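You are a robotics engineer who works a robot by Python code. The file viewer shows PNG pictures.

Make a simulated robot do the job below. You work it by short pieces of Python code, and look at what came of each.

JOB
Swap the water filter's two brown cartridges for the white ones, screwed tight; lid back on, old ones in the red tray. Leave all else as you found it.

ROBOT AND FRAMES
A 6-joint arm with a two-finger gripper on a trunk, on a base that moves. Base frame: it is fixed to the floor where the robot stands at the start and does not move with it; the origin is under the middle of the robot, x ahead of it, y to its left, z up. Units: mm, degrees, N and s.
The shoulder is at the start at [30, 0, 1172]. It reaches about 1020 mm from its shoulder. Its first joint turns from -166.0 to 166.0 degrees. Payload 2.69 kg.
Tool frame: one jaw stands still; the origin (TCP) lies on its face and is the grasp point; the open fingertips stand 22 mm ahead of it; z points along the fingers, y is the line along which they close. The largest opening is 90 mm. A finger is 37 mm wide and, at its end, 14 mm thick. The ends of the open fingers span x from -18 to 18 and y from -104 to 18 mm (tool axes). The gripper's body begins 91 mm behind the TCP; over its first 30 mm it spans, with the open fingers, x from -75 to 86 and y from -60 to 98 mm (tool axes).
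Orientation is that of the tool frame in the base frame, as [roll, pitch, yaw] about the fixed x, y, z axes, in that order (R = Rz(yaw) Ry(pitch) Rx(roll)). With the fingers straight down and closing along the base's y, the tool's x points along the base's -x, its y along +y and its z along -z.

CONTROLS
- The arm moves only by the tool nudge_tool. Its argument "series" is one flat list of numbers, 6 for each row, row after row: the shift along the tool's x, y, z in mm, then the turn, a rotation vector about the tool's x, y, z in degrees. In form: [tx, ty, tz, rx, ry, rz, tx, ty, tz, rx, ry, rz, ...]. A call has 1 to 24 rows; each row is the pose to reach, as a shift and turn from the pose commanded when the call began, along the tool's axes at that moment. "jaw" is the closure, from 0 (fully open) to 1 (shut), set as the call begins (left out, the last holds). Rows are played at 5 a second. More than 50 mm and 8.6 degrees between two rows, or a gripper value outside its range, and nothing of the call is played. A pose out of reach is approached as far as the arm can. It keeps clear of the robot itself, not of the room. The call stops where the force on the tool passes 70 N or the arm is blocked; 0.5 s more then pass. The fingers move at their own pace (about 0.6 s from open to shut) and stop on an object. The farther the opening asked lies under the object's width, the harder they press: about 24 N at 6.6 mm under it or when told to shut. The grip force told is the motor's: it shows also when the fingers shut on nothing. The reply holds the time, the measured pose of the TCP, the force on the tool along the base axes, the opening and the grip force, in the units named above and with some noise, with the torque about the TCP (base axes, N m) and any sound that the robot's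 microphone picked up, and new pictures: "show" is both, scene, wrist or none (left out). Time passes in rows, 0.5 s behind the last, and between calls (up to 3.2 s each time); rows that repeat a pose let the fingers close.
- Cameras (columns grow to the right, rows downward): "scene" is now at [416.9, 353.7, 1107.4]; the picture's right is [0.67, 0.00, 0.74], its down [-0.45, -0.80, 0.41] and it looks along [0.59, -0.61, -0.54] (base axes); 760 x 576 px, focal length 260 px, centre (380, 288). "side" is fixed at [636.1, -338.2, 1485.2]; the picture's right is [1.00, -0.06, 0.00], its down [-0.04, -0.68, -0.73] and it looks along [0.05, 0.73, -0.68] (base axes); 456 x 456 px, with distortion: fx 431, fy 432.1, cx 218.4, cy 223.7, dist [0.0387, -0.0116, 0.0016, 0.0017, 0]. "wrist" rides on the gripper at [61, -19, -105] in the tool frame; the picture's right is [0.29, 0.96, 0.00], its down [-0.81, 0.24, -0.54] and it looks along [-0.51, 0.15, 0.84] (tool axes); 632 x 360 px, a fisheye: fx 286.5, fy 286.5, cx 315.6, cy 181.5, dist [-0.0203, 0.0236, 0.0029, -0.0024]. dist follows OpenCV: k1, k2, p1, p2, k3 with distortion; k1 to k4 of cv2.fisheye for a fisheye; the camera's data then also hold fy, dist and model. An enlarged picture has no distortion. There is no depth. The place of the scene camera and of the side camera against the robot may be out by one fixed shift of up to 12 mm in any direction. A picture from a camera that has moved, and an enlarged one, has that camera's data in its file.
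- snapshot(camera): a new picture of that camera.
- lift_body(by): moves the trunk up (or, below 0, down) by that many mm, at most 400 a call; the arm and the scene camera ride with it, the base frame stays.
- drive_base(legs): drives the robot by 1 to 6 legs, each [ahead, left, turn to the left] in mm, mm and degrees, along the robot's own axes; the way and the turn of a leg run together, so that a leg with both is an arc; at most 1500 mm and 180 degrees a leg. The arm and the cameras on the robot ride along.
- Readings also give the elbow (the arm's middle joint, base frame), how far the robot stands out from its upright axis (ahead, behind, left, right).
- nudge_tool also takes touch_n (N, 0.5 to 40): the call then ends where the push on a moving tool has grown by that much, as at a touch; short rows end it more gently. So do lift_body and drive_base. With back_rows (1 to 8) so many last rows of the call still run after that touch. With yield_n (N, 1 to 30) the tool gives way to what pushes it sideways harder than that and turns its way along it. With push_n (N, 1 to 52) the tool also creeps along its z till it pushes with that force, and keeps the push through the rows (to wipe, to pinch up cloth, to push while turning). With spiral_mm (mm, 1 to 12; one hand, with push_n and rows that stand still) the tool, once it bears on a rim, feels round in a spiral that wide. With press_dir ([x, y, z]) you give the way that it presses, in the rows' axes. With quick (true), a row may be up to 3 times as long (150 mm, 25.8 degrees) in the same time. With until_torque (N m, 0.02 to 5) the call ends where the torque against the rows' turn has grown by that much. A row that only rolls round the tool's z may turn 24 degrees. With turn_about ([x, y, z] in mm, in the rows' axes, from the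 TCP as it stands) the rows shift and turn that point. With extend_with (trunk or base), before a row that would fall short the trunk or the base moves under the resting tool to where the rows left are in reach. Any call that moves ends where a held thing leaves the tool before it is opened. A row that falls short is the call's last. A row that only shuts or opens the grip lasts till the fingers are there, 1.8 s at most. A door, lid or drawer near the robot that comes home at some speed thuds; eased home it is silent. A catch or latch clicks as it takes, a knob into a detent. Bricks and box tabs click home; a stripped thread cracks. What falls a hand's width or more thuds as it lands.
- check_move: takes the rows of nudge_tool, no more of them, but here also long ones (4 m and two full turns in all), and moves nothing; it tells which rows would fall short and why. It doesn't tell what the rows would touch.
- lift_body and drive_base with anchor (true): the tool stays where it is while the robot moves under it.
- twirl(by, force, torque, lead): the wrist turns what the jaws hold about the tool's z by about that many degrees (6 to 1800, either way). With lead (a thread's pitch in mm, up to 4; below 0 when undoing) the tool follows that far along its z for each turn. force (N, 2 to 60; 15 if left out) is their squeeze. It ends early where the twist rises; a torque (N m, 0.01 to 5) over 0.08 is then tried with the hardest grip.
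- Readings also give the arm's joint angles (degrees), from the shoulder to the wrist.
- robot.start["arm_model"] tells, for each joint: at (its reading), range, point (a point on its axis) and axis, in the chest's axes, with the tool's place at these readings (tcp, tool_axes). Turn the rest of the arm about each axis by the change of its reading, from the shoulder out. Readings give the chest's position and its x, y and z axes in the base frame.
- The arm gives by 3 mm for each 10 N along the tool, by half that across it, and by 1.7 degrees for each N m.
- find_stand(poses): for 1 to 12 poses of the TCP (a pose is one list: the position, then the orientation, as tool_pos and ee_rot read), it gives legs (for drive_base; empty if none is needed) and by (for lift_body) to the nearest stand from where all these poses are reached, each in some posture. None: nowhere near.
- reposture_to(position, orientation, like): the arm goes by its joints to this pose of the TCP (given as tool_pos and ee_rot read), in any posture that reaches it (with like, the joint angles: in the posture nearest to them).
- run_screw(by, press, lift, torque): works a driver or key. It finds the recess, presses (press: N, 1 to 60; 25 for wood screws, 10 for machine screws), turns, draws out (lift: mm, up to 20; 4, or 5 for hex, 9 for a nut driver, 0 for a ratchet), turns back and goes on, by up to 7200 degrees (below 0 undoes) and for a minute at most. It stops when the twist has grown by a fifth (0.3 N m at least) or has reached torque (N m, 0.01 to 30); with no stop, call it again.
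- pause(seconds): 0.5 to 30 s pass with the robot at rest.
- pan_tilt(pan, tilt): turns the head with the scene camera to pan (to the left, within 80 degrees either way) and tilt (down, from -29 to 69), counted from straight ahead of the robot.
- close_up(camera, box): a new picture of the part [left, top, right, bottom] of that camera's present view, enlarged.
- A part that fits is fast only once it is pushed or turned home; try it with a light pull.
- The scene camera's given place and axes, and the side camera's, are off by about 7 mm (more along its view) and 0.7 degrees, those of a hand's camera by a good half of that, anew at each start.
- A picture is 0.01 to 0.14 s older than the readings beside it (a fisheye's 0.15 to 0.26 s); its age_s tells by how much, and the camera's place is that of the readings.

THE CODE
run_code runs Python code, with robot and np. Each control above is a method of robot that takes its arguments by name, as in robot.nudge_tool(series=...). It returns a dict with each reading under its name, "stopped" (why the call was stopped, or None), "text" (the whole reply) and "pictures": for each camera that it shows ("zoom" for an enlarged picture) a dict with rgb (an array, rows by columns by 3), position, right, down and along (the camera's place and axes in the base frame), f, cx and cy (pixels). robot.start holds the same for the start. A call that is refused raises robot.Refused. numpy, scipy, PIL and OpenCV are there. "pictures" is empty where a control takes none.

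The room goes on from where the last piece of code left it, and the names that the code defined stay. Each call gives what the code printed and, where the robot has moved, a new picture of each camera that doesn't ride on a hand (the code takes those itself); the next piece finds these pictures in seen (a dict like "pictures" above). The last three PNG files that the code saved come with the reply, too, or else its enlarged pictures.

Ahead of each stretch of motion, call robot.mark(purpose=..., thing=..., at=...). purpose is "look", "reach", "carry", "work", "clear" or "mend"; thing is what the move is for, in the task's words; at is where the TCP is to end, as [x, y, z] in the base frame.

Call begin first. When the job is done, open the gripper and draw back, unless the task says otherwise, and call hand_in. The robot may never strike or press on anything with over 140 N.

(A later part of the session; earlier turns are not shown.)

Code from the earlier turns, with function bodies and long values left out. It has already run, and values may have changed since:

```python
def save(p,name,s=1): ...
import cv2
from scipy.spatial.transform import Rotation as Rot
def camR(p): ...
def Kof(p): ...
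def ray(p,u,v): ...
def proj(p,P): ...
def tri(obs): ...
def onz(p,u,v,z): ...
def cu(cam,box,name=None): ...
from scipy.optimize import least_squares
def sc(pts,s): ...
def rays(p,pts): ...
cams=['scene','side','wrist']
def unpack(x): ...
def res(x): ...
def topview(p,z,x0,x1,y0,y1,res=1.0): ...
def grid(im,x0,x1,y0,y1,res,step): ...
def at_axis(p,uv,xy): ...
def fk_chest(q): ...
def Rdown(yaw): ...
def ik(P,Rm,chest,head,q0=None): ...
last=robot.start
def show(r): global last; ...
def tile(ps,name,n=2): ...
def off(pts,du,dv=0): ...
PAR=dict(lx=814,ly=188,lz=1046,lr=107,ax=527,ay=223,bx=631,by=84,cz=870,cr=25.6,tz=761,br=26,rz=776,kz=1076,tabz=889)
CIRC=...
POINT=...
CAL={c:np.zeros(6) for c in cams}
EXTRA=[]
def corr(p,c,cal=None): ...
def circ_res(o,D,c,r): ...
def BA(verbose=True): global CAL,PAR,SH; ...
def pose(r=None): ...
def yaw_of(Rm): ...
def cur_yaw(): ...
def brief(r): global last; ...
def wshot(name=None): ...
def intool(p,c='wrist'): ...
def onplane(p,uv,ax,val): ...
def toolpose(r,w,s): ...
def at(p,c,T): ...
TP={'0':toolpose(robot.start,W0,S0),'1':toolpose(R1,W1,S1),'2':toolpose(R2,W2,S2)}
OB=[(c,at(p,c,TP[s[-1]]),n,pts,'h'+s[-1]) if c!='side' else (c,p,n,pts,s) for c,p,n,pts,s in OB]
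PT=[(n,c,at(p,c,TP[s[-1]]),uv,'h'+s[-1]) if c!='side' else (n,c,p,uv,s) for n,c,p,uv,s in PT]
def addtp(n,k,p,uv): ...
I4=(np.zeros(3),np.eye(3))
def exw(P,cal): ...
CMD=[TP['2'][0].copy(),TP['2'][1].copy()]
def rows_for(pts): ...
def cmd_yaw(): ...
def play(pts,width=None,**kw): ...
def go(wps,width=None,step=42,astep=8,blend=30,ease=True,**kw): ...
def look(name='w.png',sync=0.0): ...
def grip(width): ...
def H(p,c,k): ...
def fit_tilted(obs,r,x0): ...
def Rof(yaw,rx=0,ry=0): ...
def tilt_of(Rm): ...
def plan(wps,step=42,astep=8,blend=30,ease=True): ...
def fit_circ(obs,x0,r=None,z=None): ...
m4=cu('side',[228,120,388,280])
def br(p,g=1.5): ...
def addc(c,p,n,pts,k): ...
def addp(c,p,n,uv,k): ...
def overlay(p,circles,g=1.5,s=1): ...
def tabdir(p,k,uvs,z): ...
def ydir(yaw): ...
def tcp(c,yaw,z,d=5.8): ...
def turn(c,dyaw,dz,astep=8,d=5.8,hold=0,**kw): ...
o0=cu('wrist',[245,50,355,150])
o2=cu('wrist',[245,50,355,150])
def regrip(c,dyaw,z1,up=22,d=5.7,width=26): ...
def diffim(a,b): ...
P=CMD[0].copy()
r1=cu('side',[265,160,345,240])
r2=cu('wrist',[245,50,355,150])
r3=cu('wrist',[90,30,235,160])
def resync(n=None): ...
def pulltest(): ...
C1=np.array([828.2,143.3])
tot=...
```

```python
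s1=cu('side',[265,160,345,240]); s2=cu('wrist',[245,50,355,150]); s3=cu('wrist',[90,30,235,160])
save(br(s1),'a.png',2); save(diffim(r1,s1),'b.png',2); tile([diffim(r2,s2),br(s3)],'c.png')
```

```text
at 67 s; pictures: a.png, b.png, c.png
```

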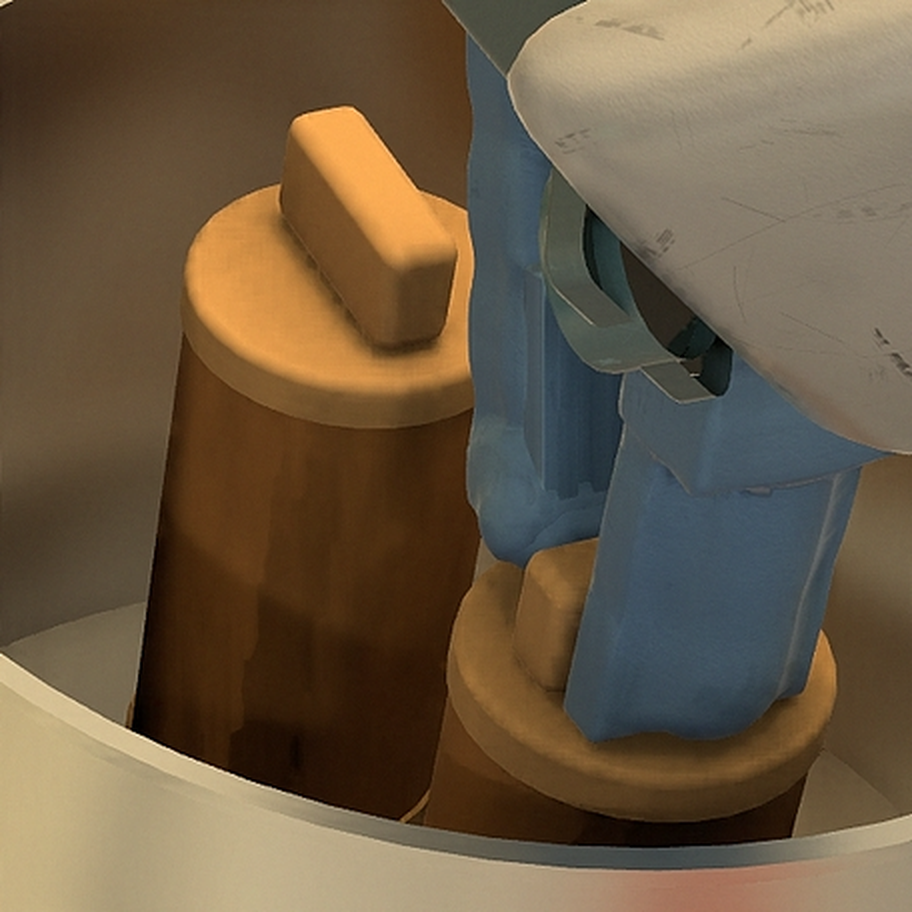

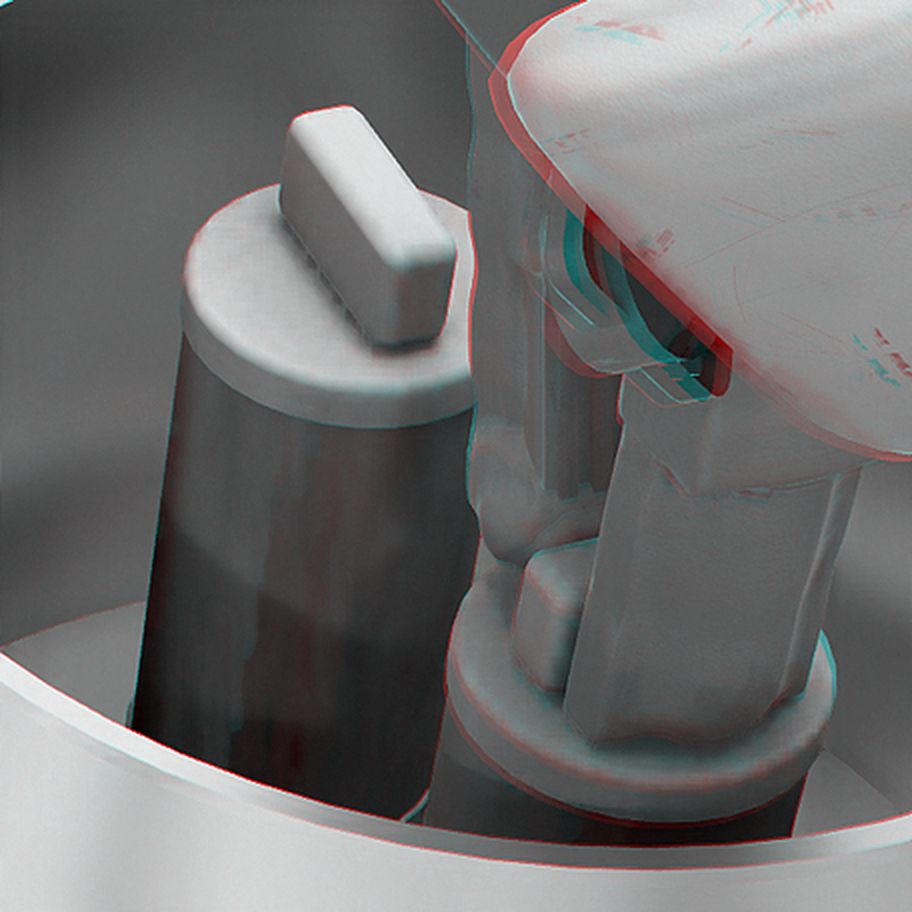

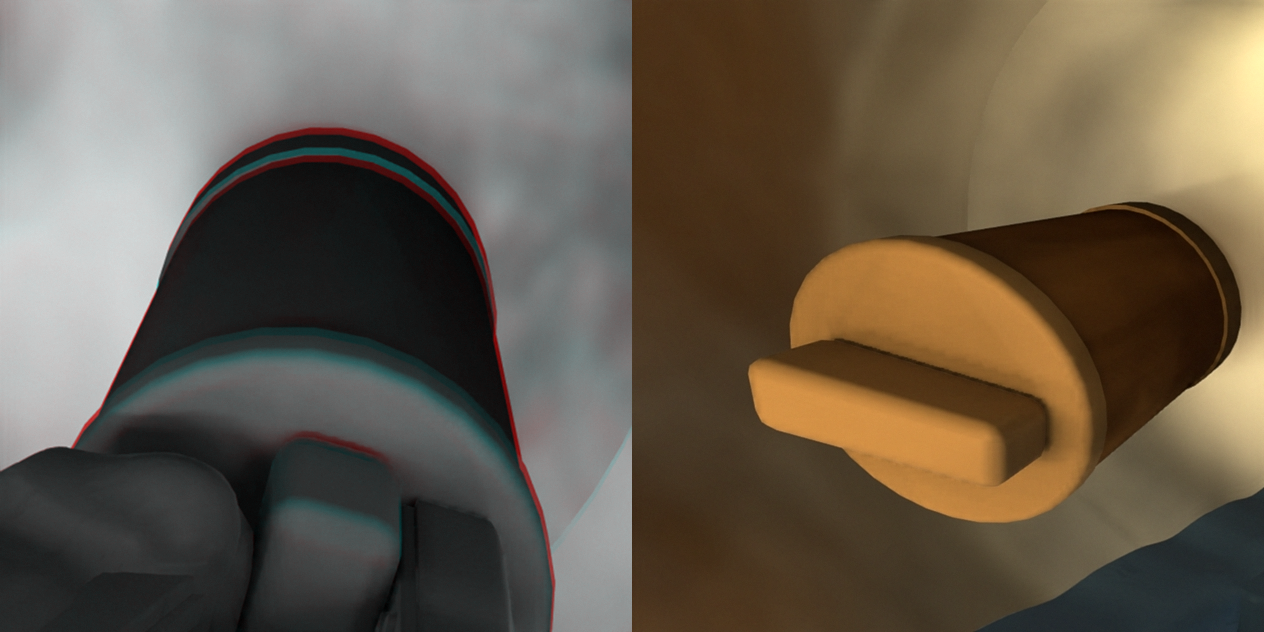

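```python
CMD[:]=[np.array([829.5,137.4,1047.0]),Rof(194.7,-.1,.05)]
C1=np.array([828.0,143.3])
for i in range(3):
    z=CMD[0][2]
    regrip(C1,-180,z,d=6.0,up=21); grip(0); T=resync(); print('   gripped at',T[0],T[0]-CMD[0])
    turn(C1,180,1.4,astep=18,d=6.0,until_torque=1.0); tot+=180
    if pulltest(): print('free at',tot); break
k,W21,S21=look()
```

```text
{'stopped': None, 'time': 70.8, 'tool_pos': [824.7, 151.4, 1048.2], 'ee_rot': [-180.0, 0.5, -165.8], 'contact_force': [0.6, 0.0, 0.1], 'wrist_torque': [-0.01, 0.0, 0.0], 'grip_width': 26.6, 'finger_force': 0.1, 'joint angles': [-29.5, 49.8, 0.0, 81.0, -0.3, 48.6, 15.7], "joints allow a turn about the tool's z of": [150.0, -180.0]} yaw 14.2
{'stopped': None, 'time': 71.5, 'tool_pos': [826.5, 149.0, 1045.9], 'ee_rot': [179.9, 0.3, -165.8], 'contact_force': [0.6, -6.3, 1.0], 'mean force': [0.43, -2.85, 0.87], 'wrist_torque': [0.1, 0.03, 0.0], 'grip_width': 11.5, 'finger_force': 24.4, 'joint angles': [-29.3, 49.9, 0.0, 80.8, -0.1, 48.8, 15.4], "joints allow a turn about the tool's z of": [150.0, -180.0]} yaw 14.2
   gripped at [ 825.85  148.17 1046.67] [-0.58 -1.12 -0.33]
{'stopped': None, 'time': 74.2, 'tool_pos': [828.1, 138.1, 1047.6], 'ee_rot': [179.6, -0.4, 14.2], 'contact_force': [0.7, -1.4, -1.0], 'wrist_torque': [-0.26, -0.08, 0.03], 'grip_width': 11.2, 'finger_force': 23.9, 'joint angles': [-28.4, 49.4, 0.0, 81.6, -0.6, 48.5, -165.1], "joints allow a turn about the tool's z of": [330.0, 0.0]} yaw 194.2
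{'stopped': 'stopped in row 6: the held thing left the tool; the commanded pose is now the measured one', 'time': 75.6, 'tool_pos': [829.0, 138.6, 1065.5], 'ee_rot': [-179.9, -0.5, 14.2], 'contact_force': [-0.2, -0.2, 0.6], 'wrist_torque': [0.03, -0.01, 0.03], 'grip_width': 0.0, 'finger_force': 17.2, 'joint angles': [-28.3, 47.9, 0.0, 81.5, 0.0, 49.8, -165.6], "joints allow a turn about the tool's z of": [330.0, 0.0], 'stopped in row 6': 'the held thing left the tool; the commanded pose is now the measured one'} yaw 194.2
   held at [ 828.54  138.2  1065.34]
{'stopped': None, 'time': 79.7, 'tool_pos': [826.3, 151.3, 1063.8], 'ee_rot': [179.9, 0.3, -165.8], 'contact_force': [0.5, 0.4, -0.5], 'wrist_torque': [0.01, -0.02, -0.02], 'grip_width': 26.0, 'finger_force': 0.1, 'joint angles': [-29.3, 48.5, 0.0, 80.5, 0.0, 50.3, 15.4], "joints allow a turn about the tool's z of": [150.0, -180.0]} yaw 14.2
{'stopped': None, 'time': 80.5, 'tool_pos': [826.3, 151.7, 1063.8], 'ee_rot': [179.9, 0.3, -165.8], 'contact_force': [0.1, 1.0, 0.0], 'mean force': [-0.27, 0.0, 0.33], 'wrist_torque': [-0.02, -0.02, -0.03], 'grip_width': 0.0, 'finger_force': 19.3, 'joint angles': [-29.4, 48.6, 0.0, 80.4, 0.0, 50.4, 15.5], "joints allow a turn about the tool's z of": [150.0, -180.0]} yaw 14.2
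   gripped at [ 825.55  151.11 1063.8 ] [-0.87  1.81 -1.94]
{'stopped': None, 'time': 82.9, 'tool_pos': [829.3, 137.8, 1066.5], 'ee_rot': [-179.7, -0.7, 14.5], 'contact_force': [-0.1, -0.4, 0.1], 'wrist_torque': [0.01, 0.02, 0.01], 'grip_width': 0.0, 'finger_force': 18.6, 'joint angles': [-28.3, 47.8, 0.0, 81.5, 0.1, 49.8, -166.1], "joints allow a turn about the tool's z of": [330.0, 0.0]} yaw 194.5
{'stopped': None, 'time': 84.7, 'tool_pos': [827.8, 137.8, 1092.1], 'ee_rot': [-179.7, -0.8, 14.2], 'contact_force': [-1.0, -0.1, 0.8], 'wrist_torque': [-0.01, -0.02, 0.03], 'grip_width': 0.0, 'finger_force': 19.0, 'joint angles': [-28.3, 45.6, 0.0, 81.4, 0.1, 52.0, -165.6], "joints allow a turn about the tool's z of": [330.0, 0.0]} yaw 194.2
free at 1348
shot 21 pose [ 828.65  138.4  1092.66] minus cmd [-0.87  0.9   0.52] [ 0.49 -0.7  -0.53]
at 85 s; pictures: scene, side, w.png
```

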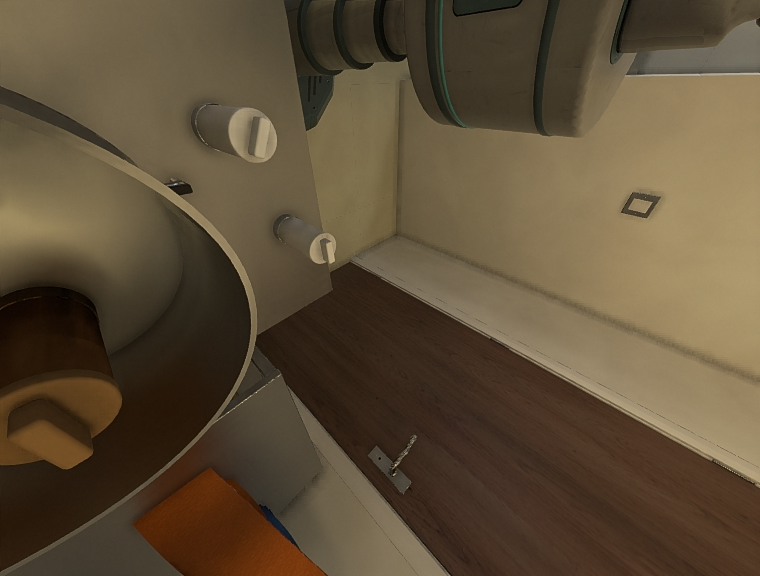

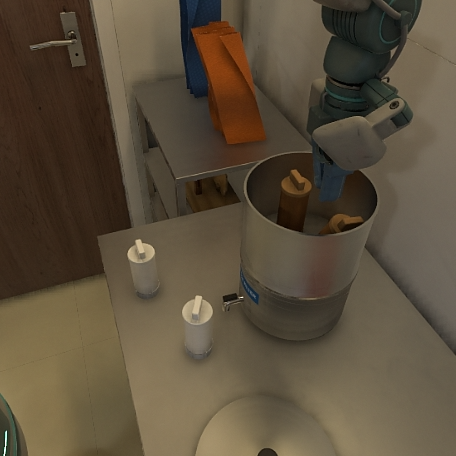

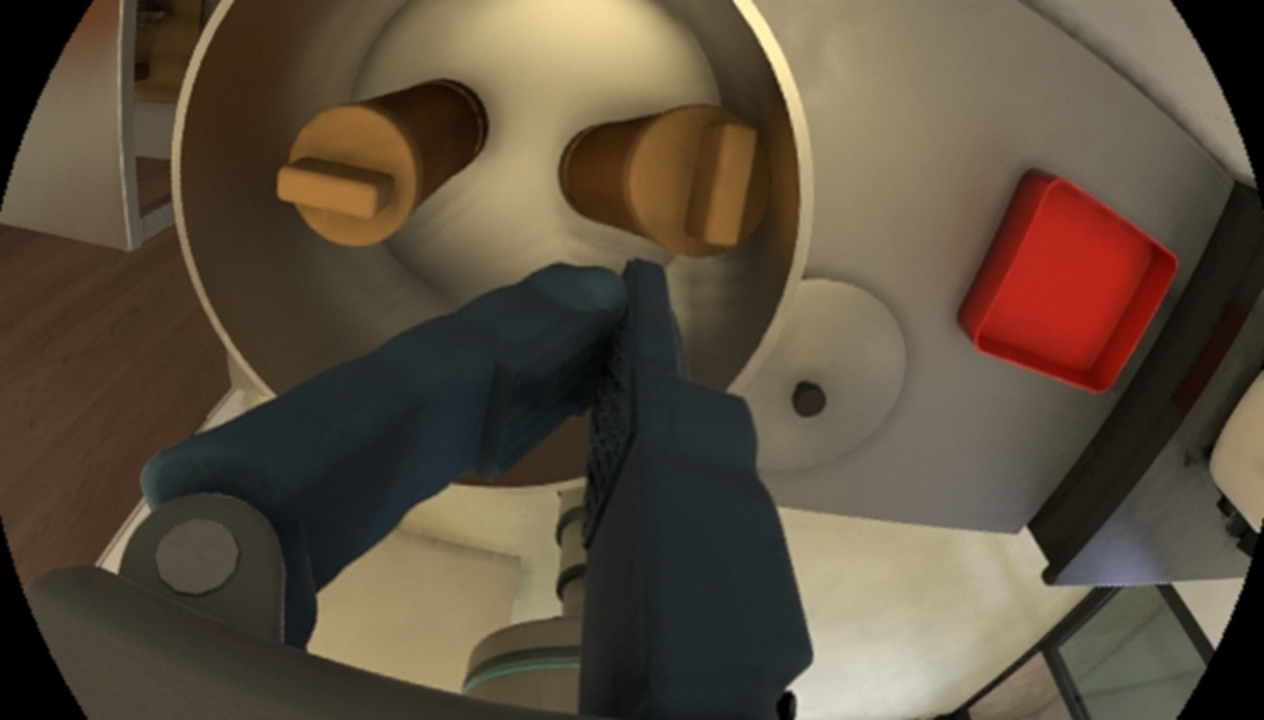

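```python
t1=cu('wrist',[270,35,410,145]); t2=cu('side',[300,185,376,261]); t3=cu('wrist',[130,30,250,130]); t4=cu('side',[228,120,388,280]); t5=cu('wrist',[235,110,345,245])
tile([br(t1),br(t3)],'a.png'); tile([cv2.resize(br(t2),None,fx=1.6,fy=1.6),cv2.resize(br(t4),None,fx=1.6,fy=1.6)],'b.png'); save(br(t5,2),'c.png')
print(last['text'])
```

```text
time: 84.7
tool_pos: [827.8, 137.8, 1092.1]
ee_rot: [-179.7, -0.8, 14.2]
contact_force: [-1.0, -0.1, 0.8]
wrist_torque: [-0.01, -0.02, 0.03]
grip_width: 0.0
finger_force: 19.0
joint angles: [-28.3, 45.6, 0.0, 81.4, 0.1, 52.0, -165.6]
elbow: [539.0, -18.2, 1527.8]
joints allow a turn about the tool's z of: [330.0, 0.0]
trunk travel left (down, up): [-340.0, 200.0]
robot x, y, heading: [225.4, -171.6, 0.3]
stands out: [680.0, 270.0, 370.0, 270.0]
chest position: [232.0, -169.8, 1272.0]
chest axes: [[1.0, 0.0041, -0.0033], [-0.0041, 1.0, -0.0015], [0.0033, 0.0015, 1.0]]
head pan, tilt: [-47.7, 37.2]
at 85 s; pictures: a.png, b.png, c.png
```

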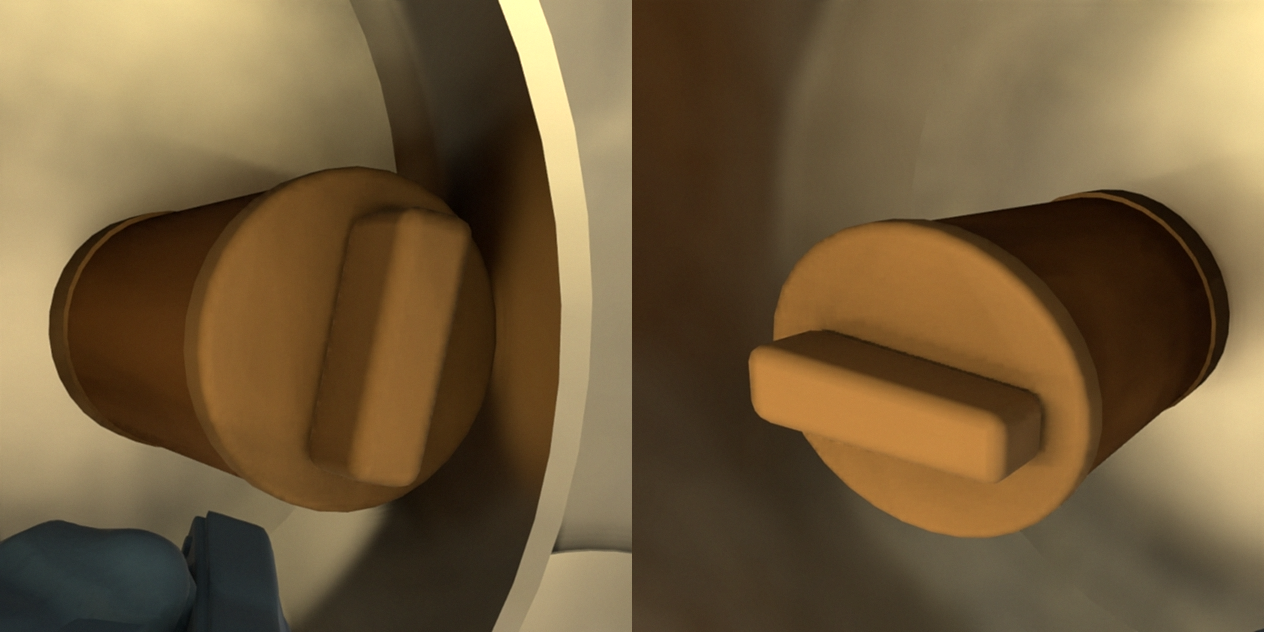

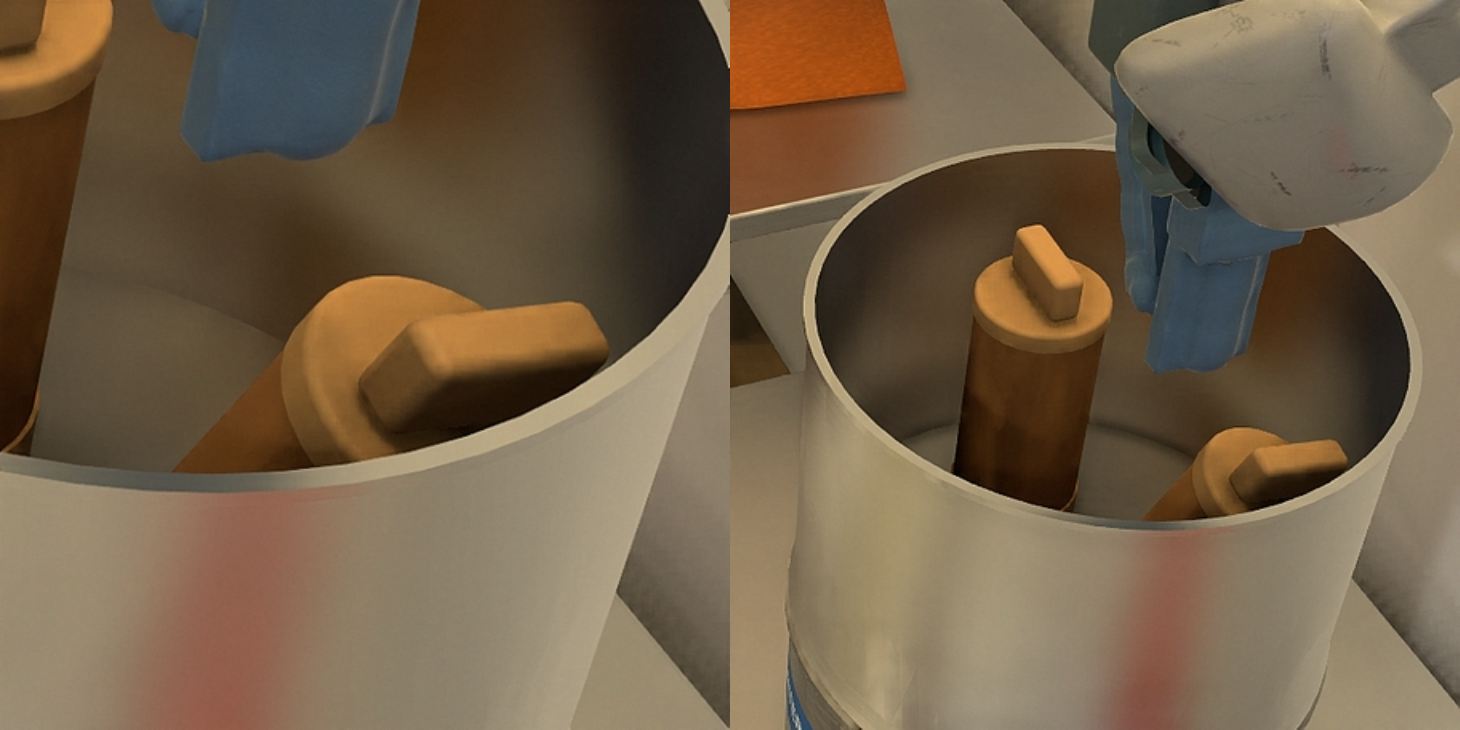

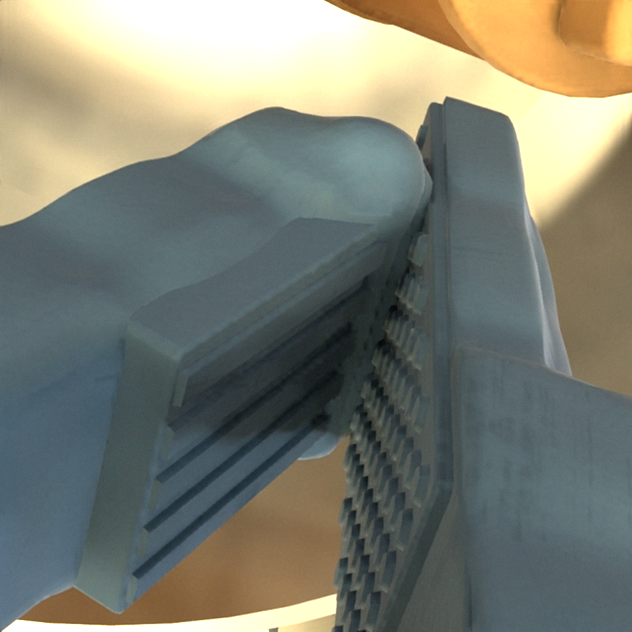

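```python
# shots taken right after a move lag it: loosen them in the fit
import inspect
LOOSE={'h2':1.5,'h9':2.0,'h10':1.0,'h13':3,'h15':2.5,'h21':1.5}
def BA(verbose=True):
    global PAR,CAL,SH
    keys=list(PAR); shots=sorted({o[4] for o in OB}|{o[4] for o in PT})
    pre=[(c,np.array(p['position'],float),camR(p),rays(p,pts)@camR(p),n,s) for c,p,n,pts,s in OB]
    prp=[(c,np.array(p['position'],float),camR(p),rays(p,[uv])@camR(p),n,s) for n,c,p,uv,s in PT]
    def un(x):
        return {c:x[6*i:6*i+6] for i,c in enumerate(cams)},dict(zip(keys,x[18:18+len(keys)])),{s:x[18+len(keys)+6*i:24+len(keys)+6*i] for i,s in enumerate(shots)}
    def f(x,dbg=False):
        cal,P,sh=un(x); out=[]
        RM={c:Rot.from_rotvec(np.radians(cal[c][3:])).as_matrix() for c in cams}; RS={s:Rot.from_rotvec(np.radians(sh[s][3:])).as_matrix() for s in shots}
        for c,o,Rc,D,n,s in pre:
            e=circ_res(o+Rc@cal[c][:3]+sh[s][:3],D@(RS[s]@Rc@RM[c]).T,*CIRC[n](P)); out.append(e/.5)
            if dbg and np.sqrt((e**2).mean())>.5: print(s,n,np.sqrt((e**2).mean()).round(2),end='; ')
        for c,o,Rc,D,n,s in prp:
            e=np.cross(np.array(POINT[n](P))-o-Rc@cal[c][:3]-sh[s][:3],RS[s]@Rc@RM[c]@D[0]); out.append(e/.6)
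            if dbg and np.linalg.norm(e)>.9: print(s,n,np.linalg.norm(e).round(2),end='; ')
        for c in cams:
            sg=(7,.5) if c!='wrist' else (2.5,.3); out+=[cal[c][:3]/sg[0],cal[c][3:]/sg[1]]
        for s in shots: L=LOOSE.get(s,.5); out+=[sh[s][:3]/L,sh[s][3:]/(.14*L)]
        for ex in EXTRA: out.append(np.atleast_1d(ex(P,cal)))
        return np.concatenate(out)
    x0=np.r_[np.concatenate([CAL[c] for c in cams]),[PAR[k] for k in keys],np.zeros(6*len(shots))]
    s=least_squares(f,x0,loss='soft_l1',f_scale=2); CAL,PAR,SH=un(s.x); sd=np.sqrt(np.diag(np.linalg.pinv(s.jac.T@s.jac)))
    if verbose:
        f(s.x,True); print(); print(CAL); print(', '.join('%s %.1f'%(k,PAR[k]) for i,k in enumerate(keys))); print({k:v for k,v in SH.items() if k[0]=='h'})
# the near side of the rim was picked on the wrong edge
for i,o in enumerate(OB):
    if o[0]=='side' and o[2]=='rim': OB[i]=(o[0],o[1],o[2],[uv for uv in o[3] if uv[1]<230],o[4])
PAR.update(x2c=805,y2c=231,pxc=817,pyc=187)
CIRC['cap2c']=lambda P:((P['x2c'],P['y2c'],P['z1']),P['cr']); CIRC['ring2c']=lambda P:((P['x2c'],P['y2c'],P['z1']-P['cz']+P['rz']),P['br']); CIRC['rimc']=lambda P:((P['pxc'],P['pyc'],P['zi']),P['ri'])
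addc('wrist',t3,'cap2c',off([(774,320),(790,272),(835,234),(900,219),(960,237),(1020,282),(1065,345),(1088,420),(1080,485),(1040,525),(985,537),(920,523),(860,489),(815,445)],632),'21')
addc('wrist',t3,'ring2c',off([(1065,198),(1105,193),(1150,209),(1190,245),(1213,300),(1210,360)],632),'21')
addc('side',t4,'cap2c',sc(off([(974,297),(985,272),(1008,258),(1085,265),(1105,282),(1112,305),(1100,328),(1070,340),(1040,340),(1005,331),(983,315)],730),1.6),'')
addc('side',t4,'rimc',sc(off([(815,305),(835,240),(890,190),(970,159),(1060,149),(1340,235),(1390,295),(1410,365)],730),1.6),'')
addc('wrist',W21,'rimc',sc([(222,20),(192,90),(181,170),(195,260),(235,345),(268,390),(480,483),(560,481),(740,378),(780,305),(800,200),(785,100),(745,20)],2),'21')
BA()
def Hs(p,c,k):
    q=H(p,c,k); v=SH.get('h'+k,np.zeros(6)); Rm=Rot.from_rotvec(np.radians(v[3:])).as_matrix(); q['position']=q['position']+v[:3]
    for a in('right','down','along'): q[a]=Rm@q[a]
    return q
def fit_cart(obs,x0):
    """obs: (picture, depth under the cap's top, radius, points)"""
    pre=[(np.array(p['position']),rays(p,pts),h,r) for p,h,r,pts in obs]
    def f(x):
        Rm=Rot.from_rotvec(np.radians([x[3],x[4],0])).as_matrix(); out=[]
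        for o,D,h,r in pre:
            out.append(circ_res(Rm.T@(o-x[:3]),D@Rm,(0,0,-h),r) if r else np.cross(x[:3]-h*Rm[:,2]-o,D[0]))
        return np.concatenate(out)
    s=least_squares(f,x0); return s.x,round(float(np.sqrt((s.fun**2).mean())),2)
HR=PAR['cz']-PAR['rz']; HB=PAR['cz']-PAR['tz']; HT=PAR['cz']-PAR['tabz']
qw=Hs(t1,'wrist','21'); qs=corr(t2,'side')
x,e_=fit_cart([(qw,0,26,[(357,167),(295,180),(240,225),(207,290),(199,365),(215,440),(260,490),(330,512),(400,497),(455,446),(488,380),(496,310),(480,245),(410,180)]),
 (qw,HR,26,[(160,212),(115,227),(82,263),(65,320),(72,380),(105,422)]),(qw,HB,26,[(80,248),(56,285),(49,330),(60,378)]),(qw,HT,0,[(414,349)]),
 (qs,0,26,sc([(385,275),(340,286),(310,318),(302,370),(325,425),(430,282),(470,301)],1.6)),(qs,HT,0,sc([(512,341)],1.6))],[845,120,1015,15,8])
ax=Rot.from_rotvec(np.radians([x[3],x[4],0])).as_matrix()[:,2]; print(x,e_,ax,'bottom',x[:3]-HB*ax,'r',np.hypot(x[0]-PAR['pxc'],x[1]-PAR['pyc']))
LEAN=(x[:3].copy(),ax)
```

```text
h2 lid 0.61; h2 lid 0.84; h9 cap1 0.51; side0 cap1 0.89; side0 cap2 0.54; side0 rim 0.85; h15 cap1b 0.53; side0 cap2b 0.5; h21 rimc 0.58; h1 knob 0.91; h9 tab1 1.21; 
{'scene': array([-4.88,  2.4 , -5.4 ,  0.27,  0.17, -0.43]), 'side': array([ 1.08,  8.03, -0.42, -0.43, -0.09, -0.29]), 'wrist': array([ 4.56, -1.73, -5.53, -0.3 ,  0.61, -0.07])}
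lx 814.3, ly 190.9, lz 1045.3, lr 107.8, ax 524.4, ay 225.4, bx 629.1, by 85.3, cz 868.4, cr 25.9, tz 757.8, br 25.9, rz 773.2, kz 1076.5, tabz 887.3, kr 15.6, pw 14.7, pz0 -44.2, pz1 21.8, py 0.5, sw 14.9, sy -60.3, sz -99.6, x1 826.4, y1 145.5, x2 801.0, y2 233.7, z1 1017.4, ri 102.6, zi 1044.1, px 813.7, pyy 189.6, x2b 801.7, y2b 231.7, x1b 827.6, y1b 143.7, z1b 1018.0, x2c 806.5, y2c 229.9, pxc 817.6, pyc 185.4
{'h0': array([ 0.07,  0.03,  0.13, -0.04, -0.04, -0.12]), 'h1': array([-0.1 ,  0.23, -0.02,  0.05,  0.02,  0.19]), 'h10': array([-0.48, -0.24,  0.74, -0.03,  0.02, -0.01]), 'h13': array([ 4.14,  2.63,  0.72,  0.07, -0.15, -0.05]), 'h15': array([-0.62,  0.36,  2.64, -0.06, -0.04,  0.03]), 'h2': array([-0.67,  0.4 , -0.15,  0.12,  0.16,  0.05]), 'h21': array([ 0.78, -1.54, -2.67, -0.13,  0.03, -0.01]), 'h9': array([-0.25, -1.88,  0.69, -0.01,  0.04,  0.07])}
[ 863.48  122.53 1017.87    9.64   18.9 ] 0.35 [ 0.32 -0.16  0.93] bottom [827.82 140.72 914.72] r 77.82553966172416
at 85 s; pictures: none, as the robot has not moved
```

```python
q=H(W21,'wrist',I4)
for n,uv in [('tip back',(663,266)),('step in',(690,378)),('step out',(745,398)),('up',(760,478)),('up2',(812,655))]: print(n,onplane(q,sc([uv],2)[0],0,15.5))
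q=corr(m4,'side'); P9,R9=TP['9']
for n,uv in [('tip back',(665,413)),('step in',(702,258)),('step out',(752,236)),('up',(782,112)),('ball',(443,430)),('padtop',(496,312)),('movback',(480,125))]:
    o,d=ray(q,*sc([uv],2)[0]); o=R9.T@(o-P9); d=R9.T@d; print(n,o+d*(-15.5-o[0])/d[0])
def finger_pts(w):
    F=[(x,y,z) for x in(-18.5,18.5) for z in np.arange(-90,23,4) for y in (0,(18 if z>-22 else 32))]
    a=np.arcsin((w+7-46)/98); Rm=Rot.from_rotvec([a,0,0]).as_matrix()
    M=[np.array([0,-46,-83])+Rm@[x,y,z] for x in(-18.5,18.5) for y in(-9,9) for z in np.arange(0,106,5)]+[np.array([0,-46,-83])+Rm@[x,0,98] for x in(-24,24)]
    return np.array(F,float),np.array(M)
PC=np.array([PAR['pxc'],PAR['pyc']])
def wallgap(P,Rm,w):
    out=[]
    for X in finger_pts(w):
        Y=X@Rm.T+P; Y=Y[Y[:,2]<1046]; out.append(round(102.6-np.hypot(*(Y[:,:2]-PC).T).max(),1) if len(Y) else None)
    return out
cap,ax=LEAN
for yaw in (120,126,132,140):
  for lean_in in (0,4):
    yv=np.r_[ydir(yaw),0]; xv=Rdown(yaw)[:,0]; yv=yv-np.array([0,0,1])*(yv@ax)/ax[2]; yv/=np.linalg.norm(yv)
    Rm=np.c_[xv,yv,np.cross(xv,yv)]@Rot.from_rotvec([0,-np.radians(lean_in),0]).as_matrix()
    for ox in (8,11):
        P=cap-Rm@[ox,-30,-4]; print(yaw,lean_in,ox,P,tilt_of(Rm),'axis in tool',Rm.T@ax,wallgap(P,Rm,64))
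```

```text
tip back [15.5   9.23 22.38]
step in [ 15.5   11.4  -26.37]
step out [ 15.5   21.8  -28.38]
up [ 15.5   20.54 -49.26]
up2 [ 15.5   22.06 -79.39]
tip back [-15.5   10.3   22.51]
step in [-15.5    9.46 -26.37]
step out [-15.5   23.42 -29.11]
up [-15.5   22.35 -64.61]
ball [-15.5  -58.36   6.45]
padtop [-15.5  -49.12 -26.82]
movback [-15.5  -63.   -81.93]
120 0 8 [ 833.35  114.37 1020.15] [-5.96 10.33] axis in tool [ 0.3  -0.   -0.95] [np.float64(4.3), np.float64(-1.1)]
120 0 11 [ 831.85  116.97 1020.15] [-5.96 10.33] axis in tool [ 0.3  -0.   -0.95] [np.float64(7.0), np.float64(1.5)]
120 4 8 [ 833.32  114.65 1020.71] [-2.46 12.33] axis in tool [ 0.24 -0.   -0.97] [np.float64(5.9), np.float64(-1.3)]
120 4 11 [ 831.86  117.26 1020.91] [-2.46 12.33] axis in tool [ 0.24 -0.   -0.97] [np.float64(8.6), np.float64(1.3)]
126 0 8 [ 834.32  111.23 1019.13] [-5.87  8.08] axis in tool [ 0.32 -0.   -0.95] [np.float64(0.3), np.float64(1.4)]
126 0 11 [ 832.55  113.65 1019.13] [-5.87  8.08] axis in tool [ 0.32 -0.   -0.95] [np.float64(2.9), np.float64(4.2)]
126 4 8 [ 834.24  111.5  1019.69] [-2.61 10.43] axis in tool [ 0.26 -0.   -0.97] [np.float64(-4.0), np.float64(2.5)]
126 4 11 [ 832.52  113.94 1019.89] [-2.61 10.43] axis in tool [ 0.26 -0.   -0.97] [np.float64(-1.5), np.float64(5.1)]
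132 0 8 [ 835.64  108.22 1018.03] [-5.29  5.88] axis in tool [ 0.34  0.   -0.94] [np.float64(-7.9), np.float64(4.3)]
132 0 11 [ 833.63  110.45 1018.03] [-5.29  5.88] axis in tool [ 0.34  0.   -0.94] [np.float64(-5.5), np.float64(7.2)]
132 4 8 [ 835.52  108.47 1018.59] [-2.3   8.55] axis in tool [ 0.27  0.   -0.96] [np.float64(-8.9), np.float64(5.4)]
132 4 11 [ 833.54  110.71 1018.8 ] [-2.3   8.55] axis in tool [ 0.27  0.   -0.96] [np.float64(-6.5), np.float64(8.3)]
140 0 8 [ 837.92  104.51 1016.48] [-3.81  3.2 ] axis in tool [ 0.35 -0.   -0.94] [np.float64(-14.1), np.float64(8.7)]
140 0 11 [ 835.62  106.44 1016.48] [-3.81  3.2 ] axis in tool [ 0.35 -0.   -0.94] [np.float64(-11.9), np.float64(11.6)]
140 4 8 [ 837.75  104.72 1017.05] [-1.23  6.26] axis in tool [ 0.29 -0.   -0.96] [np.float64(-15.1), np.float64(9.8)]
140 4 11 [ 835.47  106.65 1017.26] [-1.23  6.26] axis in tool [ 0.29 -0.   -0.96] [np.float64(-12.8), np.float64(12.7)]
at 85 s; pictures: none, as the robot has not moved
```

```python
CMD[:]=[TP['21'][0].copy(),TP['21'][1].copy()]
yaw=125; yv=np.r_[ydir(yaw),0]; xv=Rdown(yaw)[:,0]; yv=yv-np.array([0,0,1])*(yv@ax)/ax[2]; yv/=np.linalg.norm(yv); RG=np.c_[xv,yv,np.cross(xv,yv)]
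PG=cap-RG@[10.5,-30.5,-6]; tl=tilt_of(RG); print(PG,tl,np.abs(Rof(yaw,*tl)-RG).max())
PH=PG-55*RG[:,2]
robot.mark(purpose='mend',thing='brown cartridge',at=list(PG))
def hold(pts,n=1): return pts+[pts[-1]]*n
play(hold(plan([(*PH,yaw,*tl)])),width=64)
k,W22,S22=look(sync=.7); u1=cu('wrist',[190,60,350,215]); u2=cu('side',[290,160,400,270])
def overlay3(p,c,axv,g=1.5,s=1):
    im=cv2.resize(br(p,g),None,fx=s,fy=s,interpolation=cv2.INTER_CUBIC); th=np.linspace(0,2*np.pi,60); a=np.cross(axv,[1,0,0]); a/=np.linalg.norm(a); b=np.cross(axv,a)
    for h in (0,HR):
        for u,v in proj(p,c-h*axv+26*(np.outer(np.cos(th),a)+np.outer(np.sin(th),b))): cv2.circle(im,(int(round((u+.5)*s-.5)),int(round((v+.5)*s-.5))),1,(0,255,0),-1)
    return im
tile([overlay3(H(u1,'wrist',k),cap,ax),overlay3(corr(u2,'side'),cap,ax,s=1.38)],'a.png')
```

```text
[ 832.    113.3  1017.43] [-5.92  8.45] 9.890699370629363e-13
{'stopped': None, 'time': 87.3, 'tool_pos': [840.0, 117.4, 1070.6], 'ee_rot': [169.4, 0.0, -55.0], 'contact_force': [-0.9, 0.6, -0.1], 'wrist_torque': [0.02, 0.02, 0.0], 'grip_width': 63.8, 'finger_force': 0.0, 'joint angles': [-26.8, 54.1, 0.0, 68.7, -1.6, 67.5, -97.2], "joints allow a turn about the tool's z of": [270.0, -70.0]} yaw 125.0
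shot 22 pose [ 839.52  118.06 1070.39] minus cmd [-0.55 -0.89 -1.15] [-0.12  0.19  0.01]
at 87 s; pictures: scene, side, w.png, a.png
```

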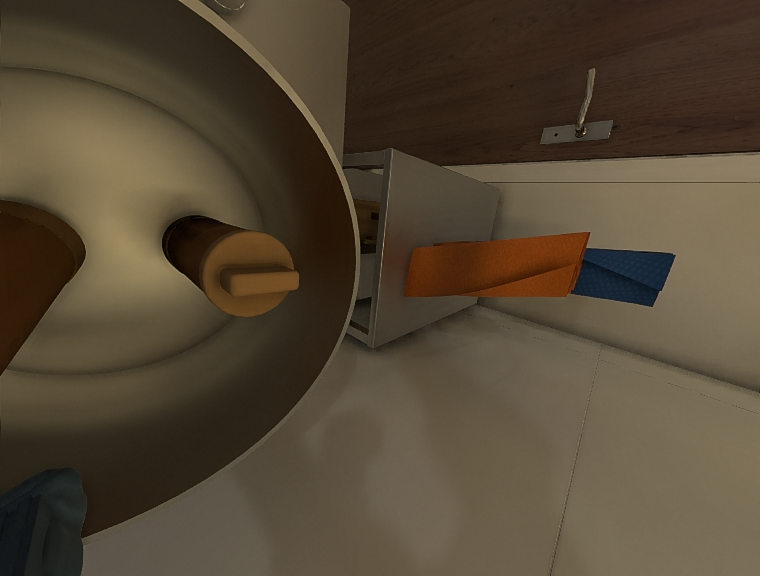

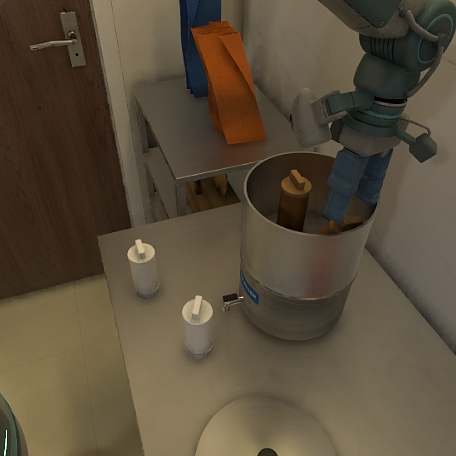

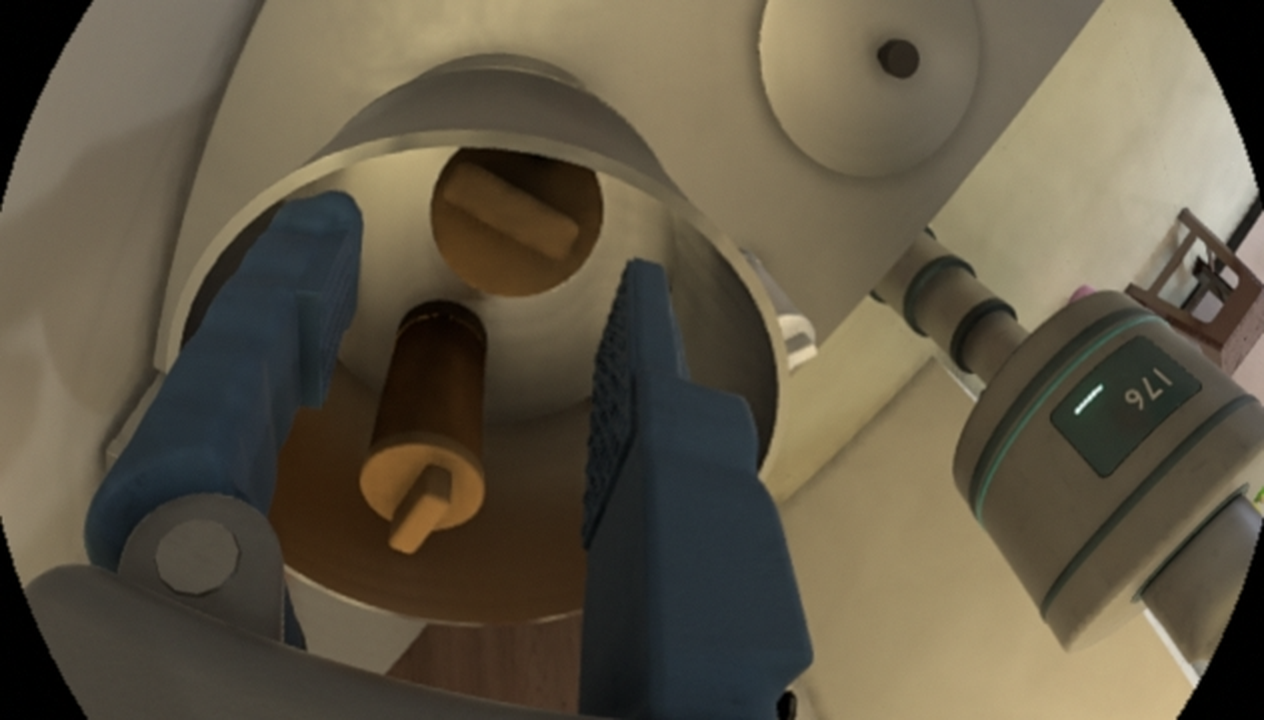

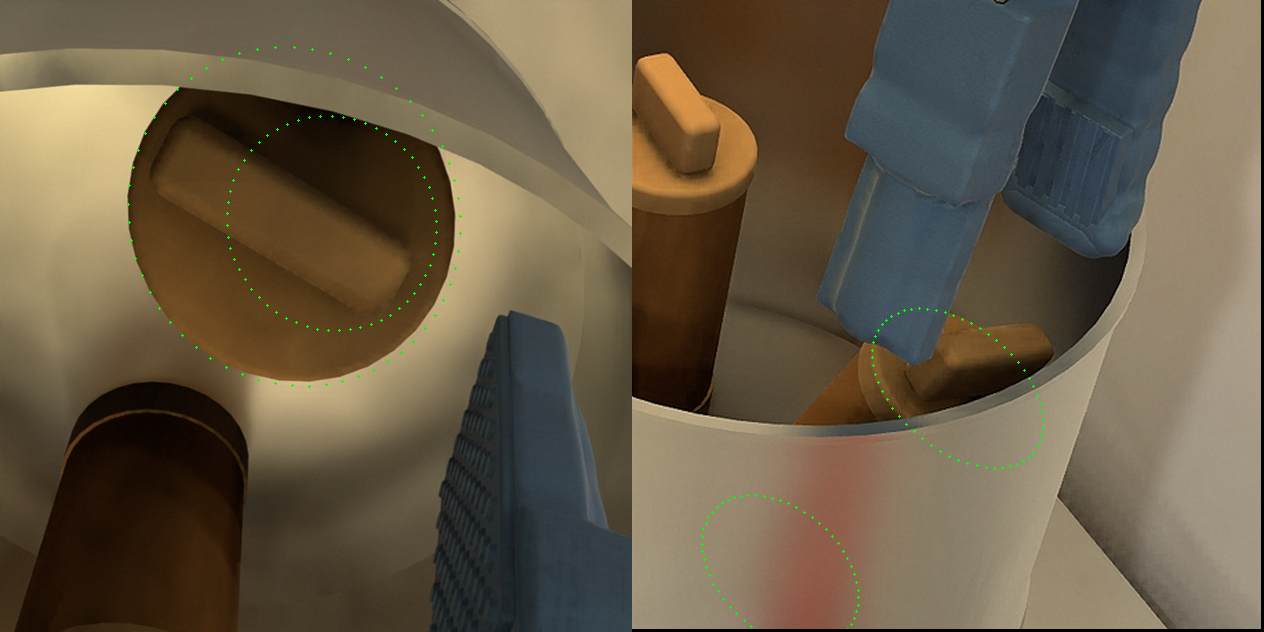

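```python
v1=cu('scene',[155,205,315,330]); v2=cu('wrist',[160,140,270,285])
PG2=PG+RG@[0,-4,0]
r=go([(*(PG-4*RG[:,2]),yaw,*tl),(*PG2,yaw,*tl)],step=10,blend=3,ease=False,touch_n=3)
k,W23,S23=look()
```

```text
{'stopped': None, 'time': 90.0, 'tool_pos': [834.7, 115.1, 1017.4], 'ee_rot': [169.4, 0.1, -54.9], 'contact_force': [-0.3, 0.1, 0.3], 'wrist_torque': [0.02, 0.03, 0.02], 'grip_width': 63.8, 'finger_force': 0.0, 'joint angles': [-26.7, 57.7, 0.0, 70.5, -1.6, 62.1, -97.2], "joints allow a turn about the tool's z of": [270.0, -70.0]} yaw 125.1
shot 23 pose [ 835.14  115.23 1017.09] minus cmd [-0.09 -0.33  0.38] [-0.11  0.19  0.13]
at 90 s; pictures: scene, side, w.png
```

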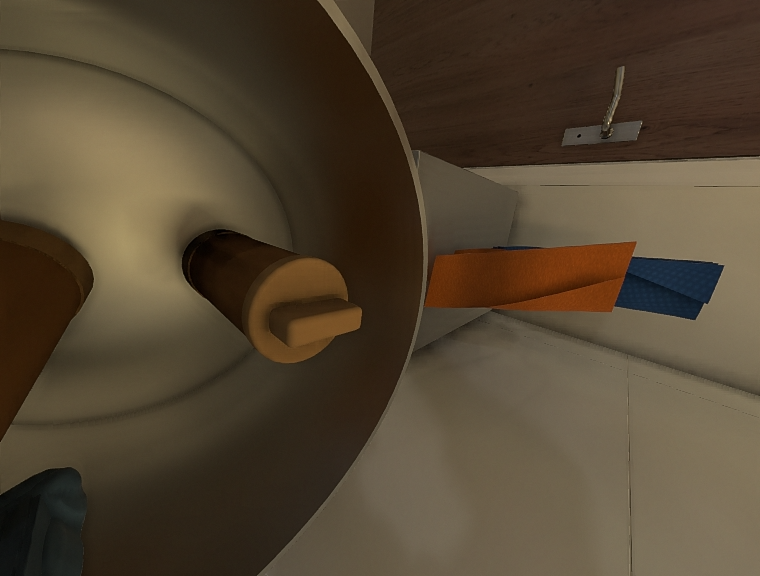

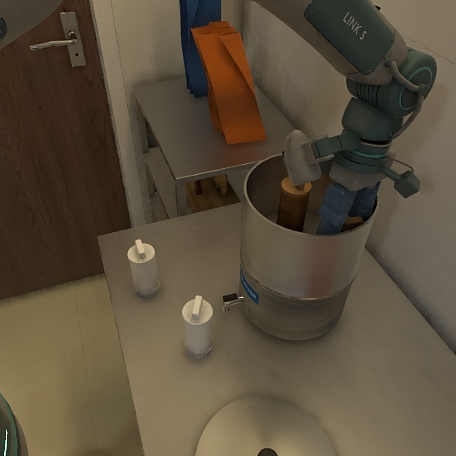

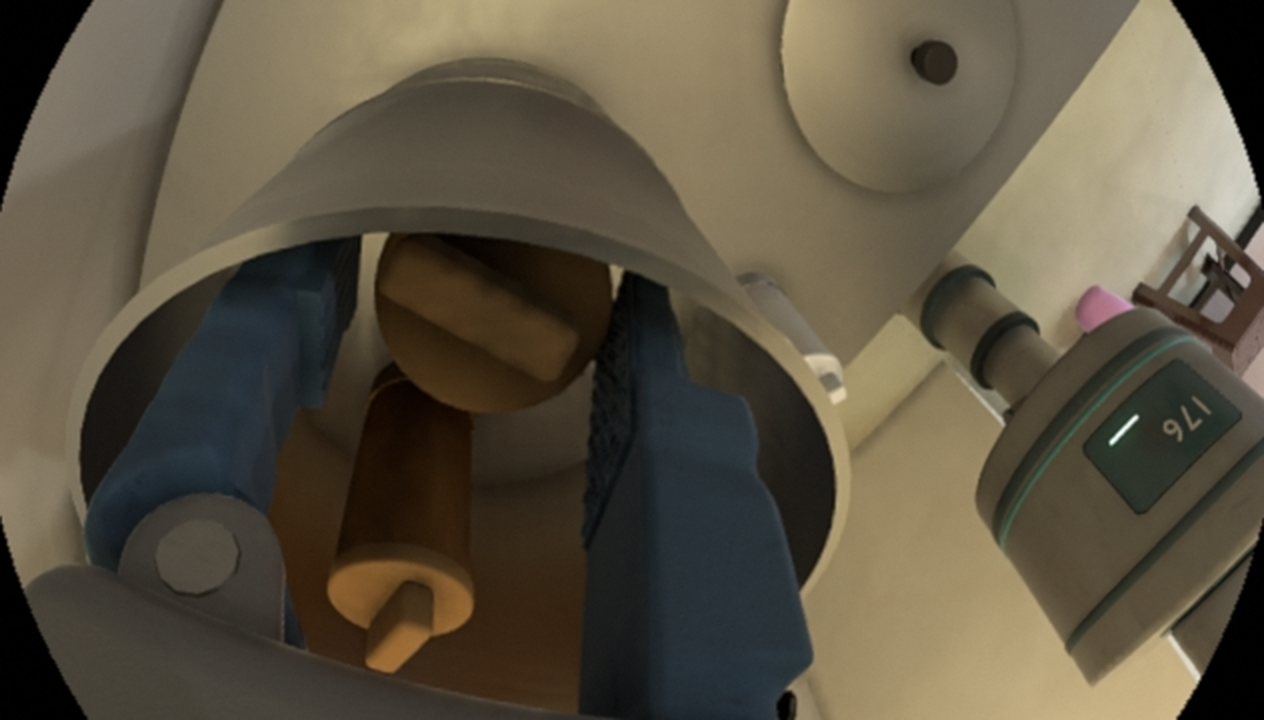

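```python
grip(0)
P=CMD[0].copy()
r=play(hold(plan([(*(P+[-3,4,12]),yaw,*tl),(*(P+[-8,10,30]),yaw,*tl)],step=8,blend=3,ease=False)),touch_n=8)
k,W24,S24=look(); w1=cu('wrist',[165,90,335,230]); w2=cu('side',[280,150,400,270]); tile([br(w1),br(w2)],'a.png')
```

```text
{'stopped': None, 'time': 91.1, 'tool_pos': [835.7, 114.3, 1017.0], 'ee_rot': [169.8, 0.1, -54.8], 'contact_force': [-0.7, 1.1, 1.8], 'mean force': [-0.26, 0.66, 0.66], 'wrist_torque': [0.08, 0.02, 0.02], 'grip_width': 50.8, 'finger_force': 23.5, 'joint angles': [-26.7, 57.4, 0.0, 71.1, -1.6, 61.5, -97.3], "joints allow a turn about the tool's z of": [270.0, -70.0]} yaw 125.2
{'stopped': None, 'time': 92.8, 'tool_pos': [828.0, 126.1, 1047.7], 'ee_rot': [169.5, -0.1, -55.0], 'contact_force': [-0.4, 1.1, -2.0], 'wrist_torque': [-0.02, 0.03, -0.04], 'grip_width': 50.8, 'finger_force': 23.4, 'joint angles': [-27.9, 54.7, 0.0, 71.4, -1.5, 64.0, -96.2], "joints allow a turn about the tool's z of": [260.0, -70.0]} yaw 125.0
shot 24 pose [ 827.63  126.02 1046.69] minus cmd [ 0.4   0.46 -0.02] [-0.19  0.05  0.12]
at 93 s; pictures: scene, side, w.png, a.png
```

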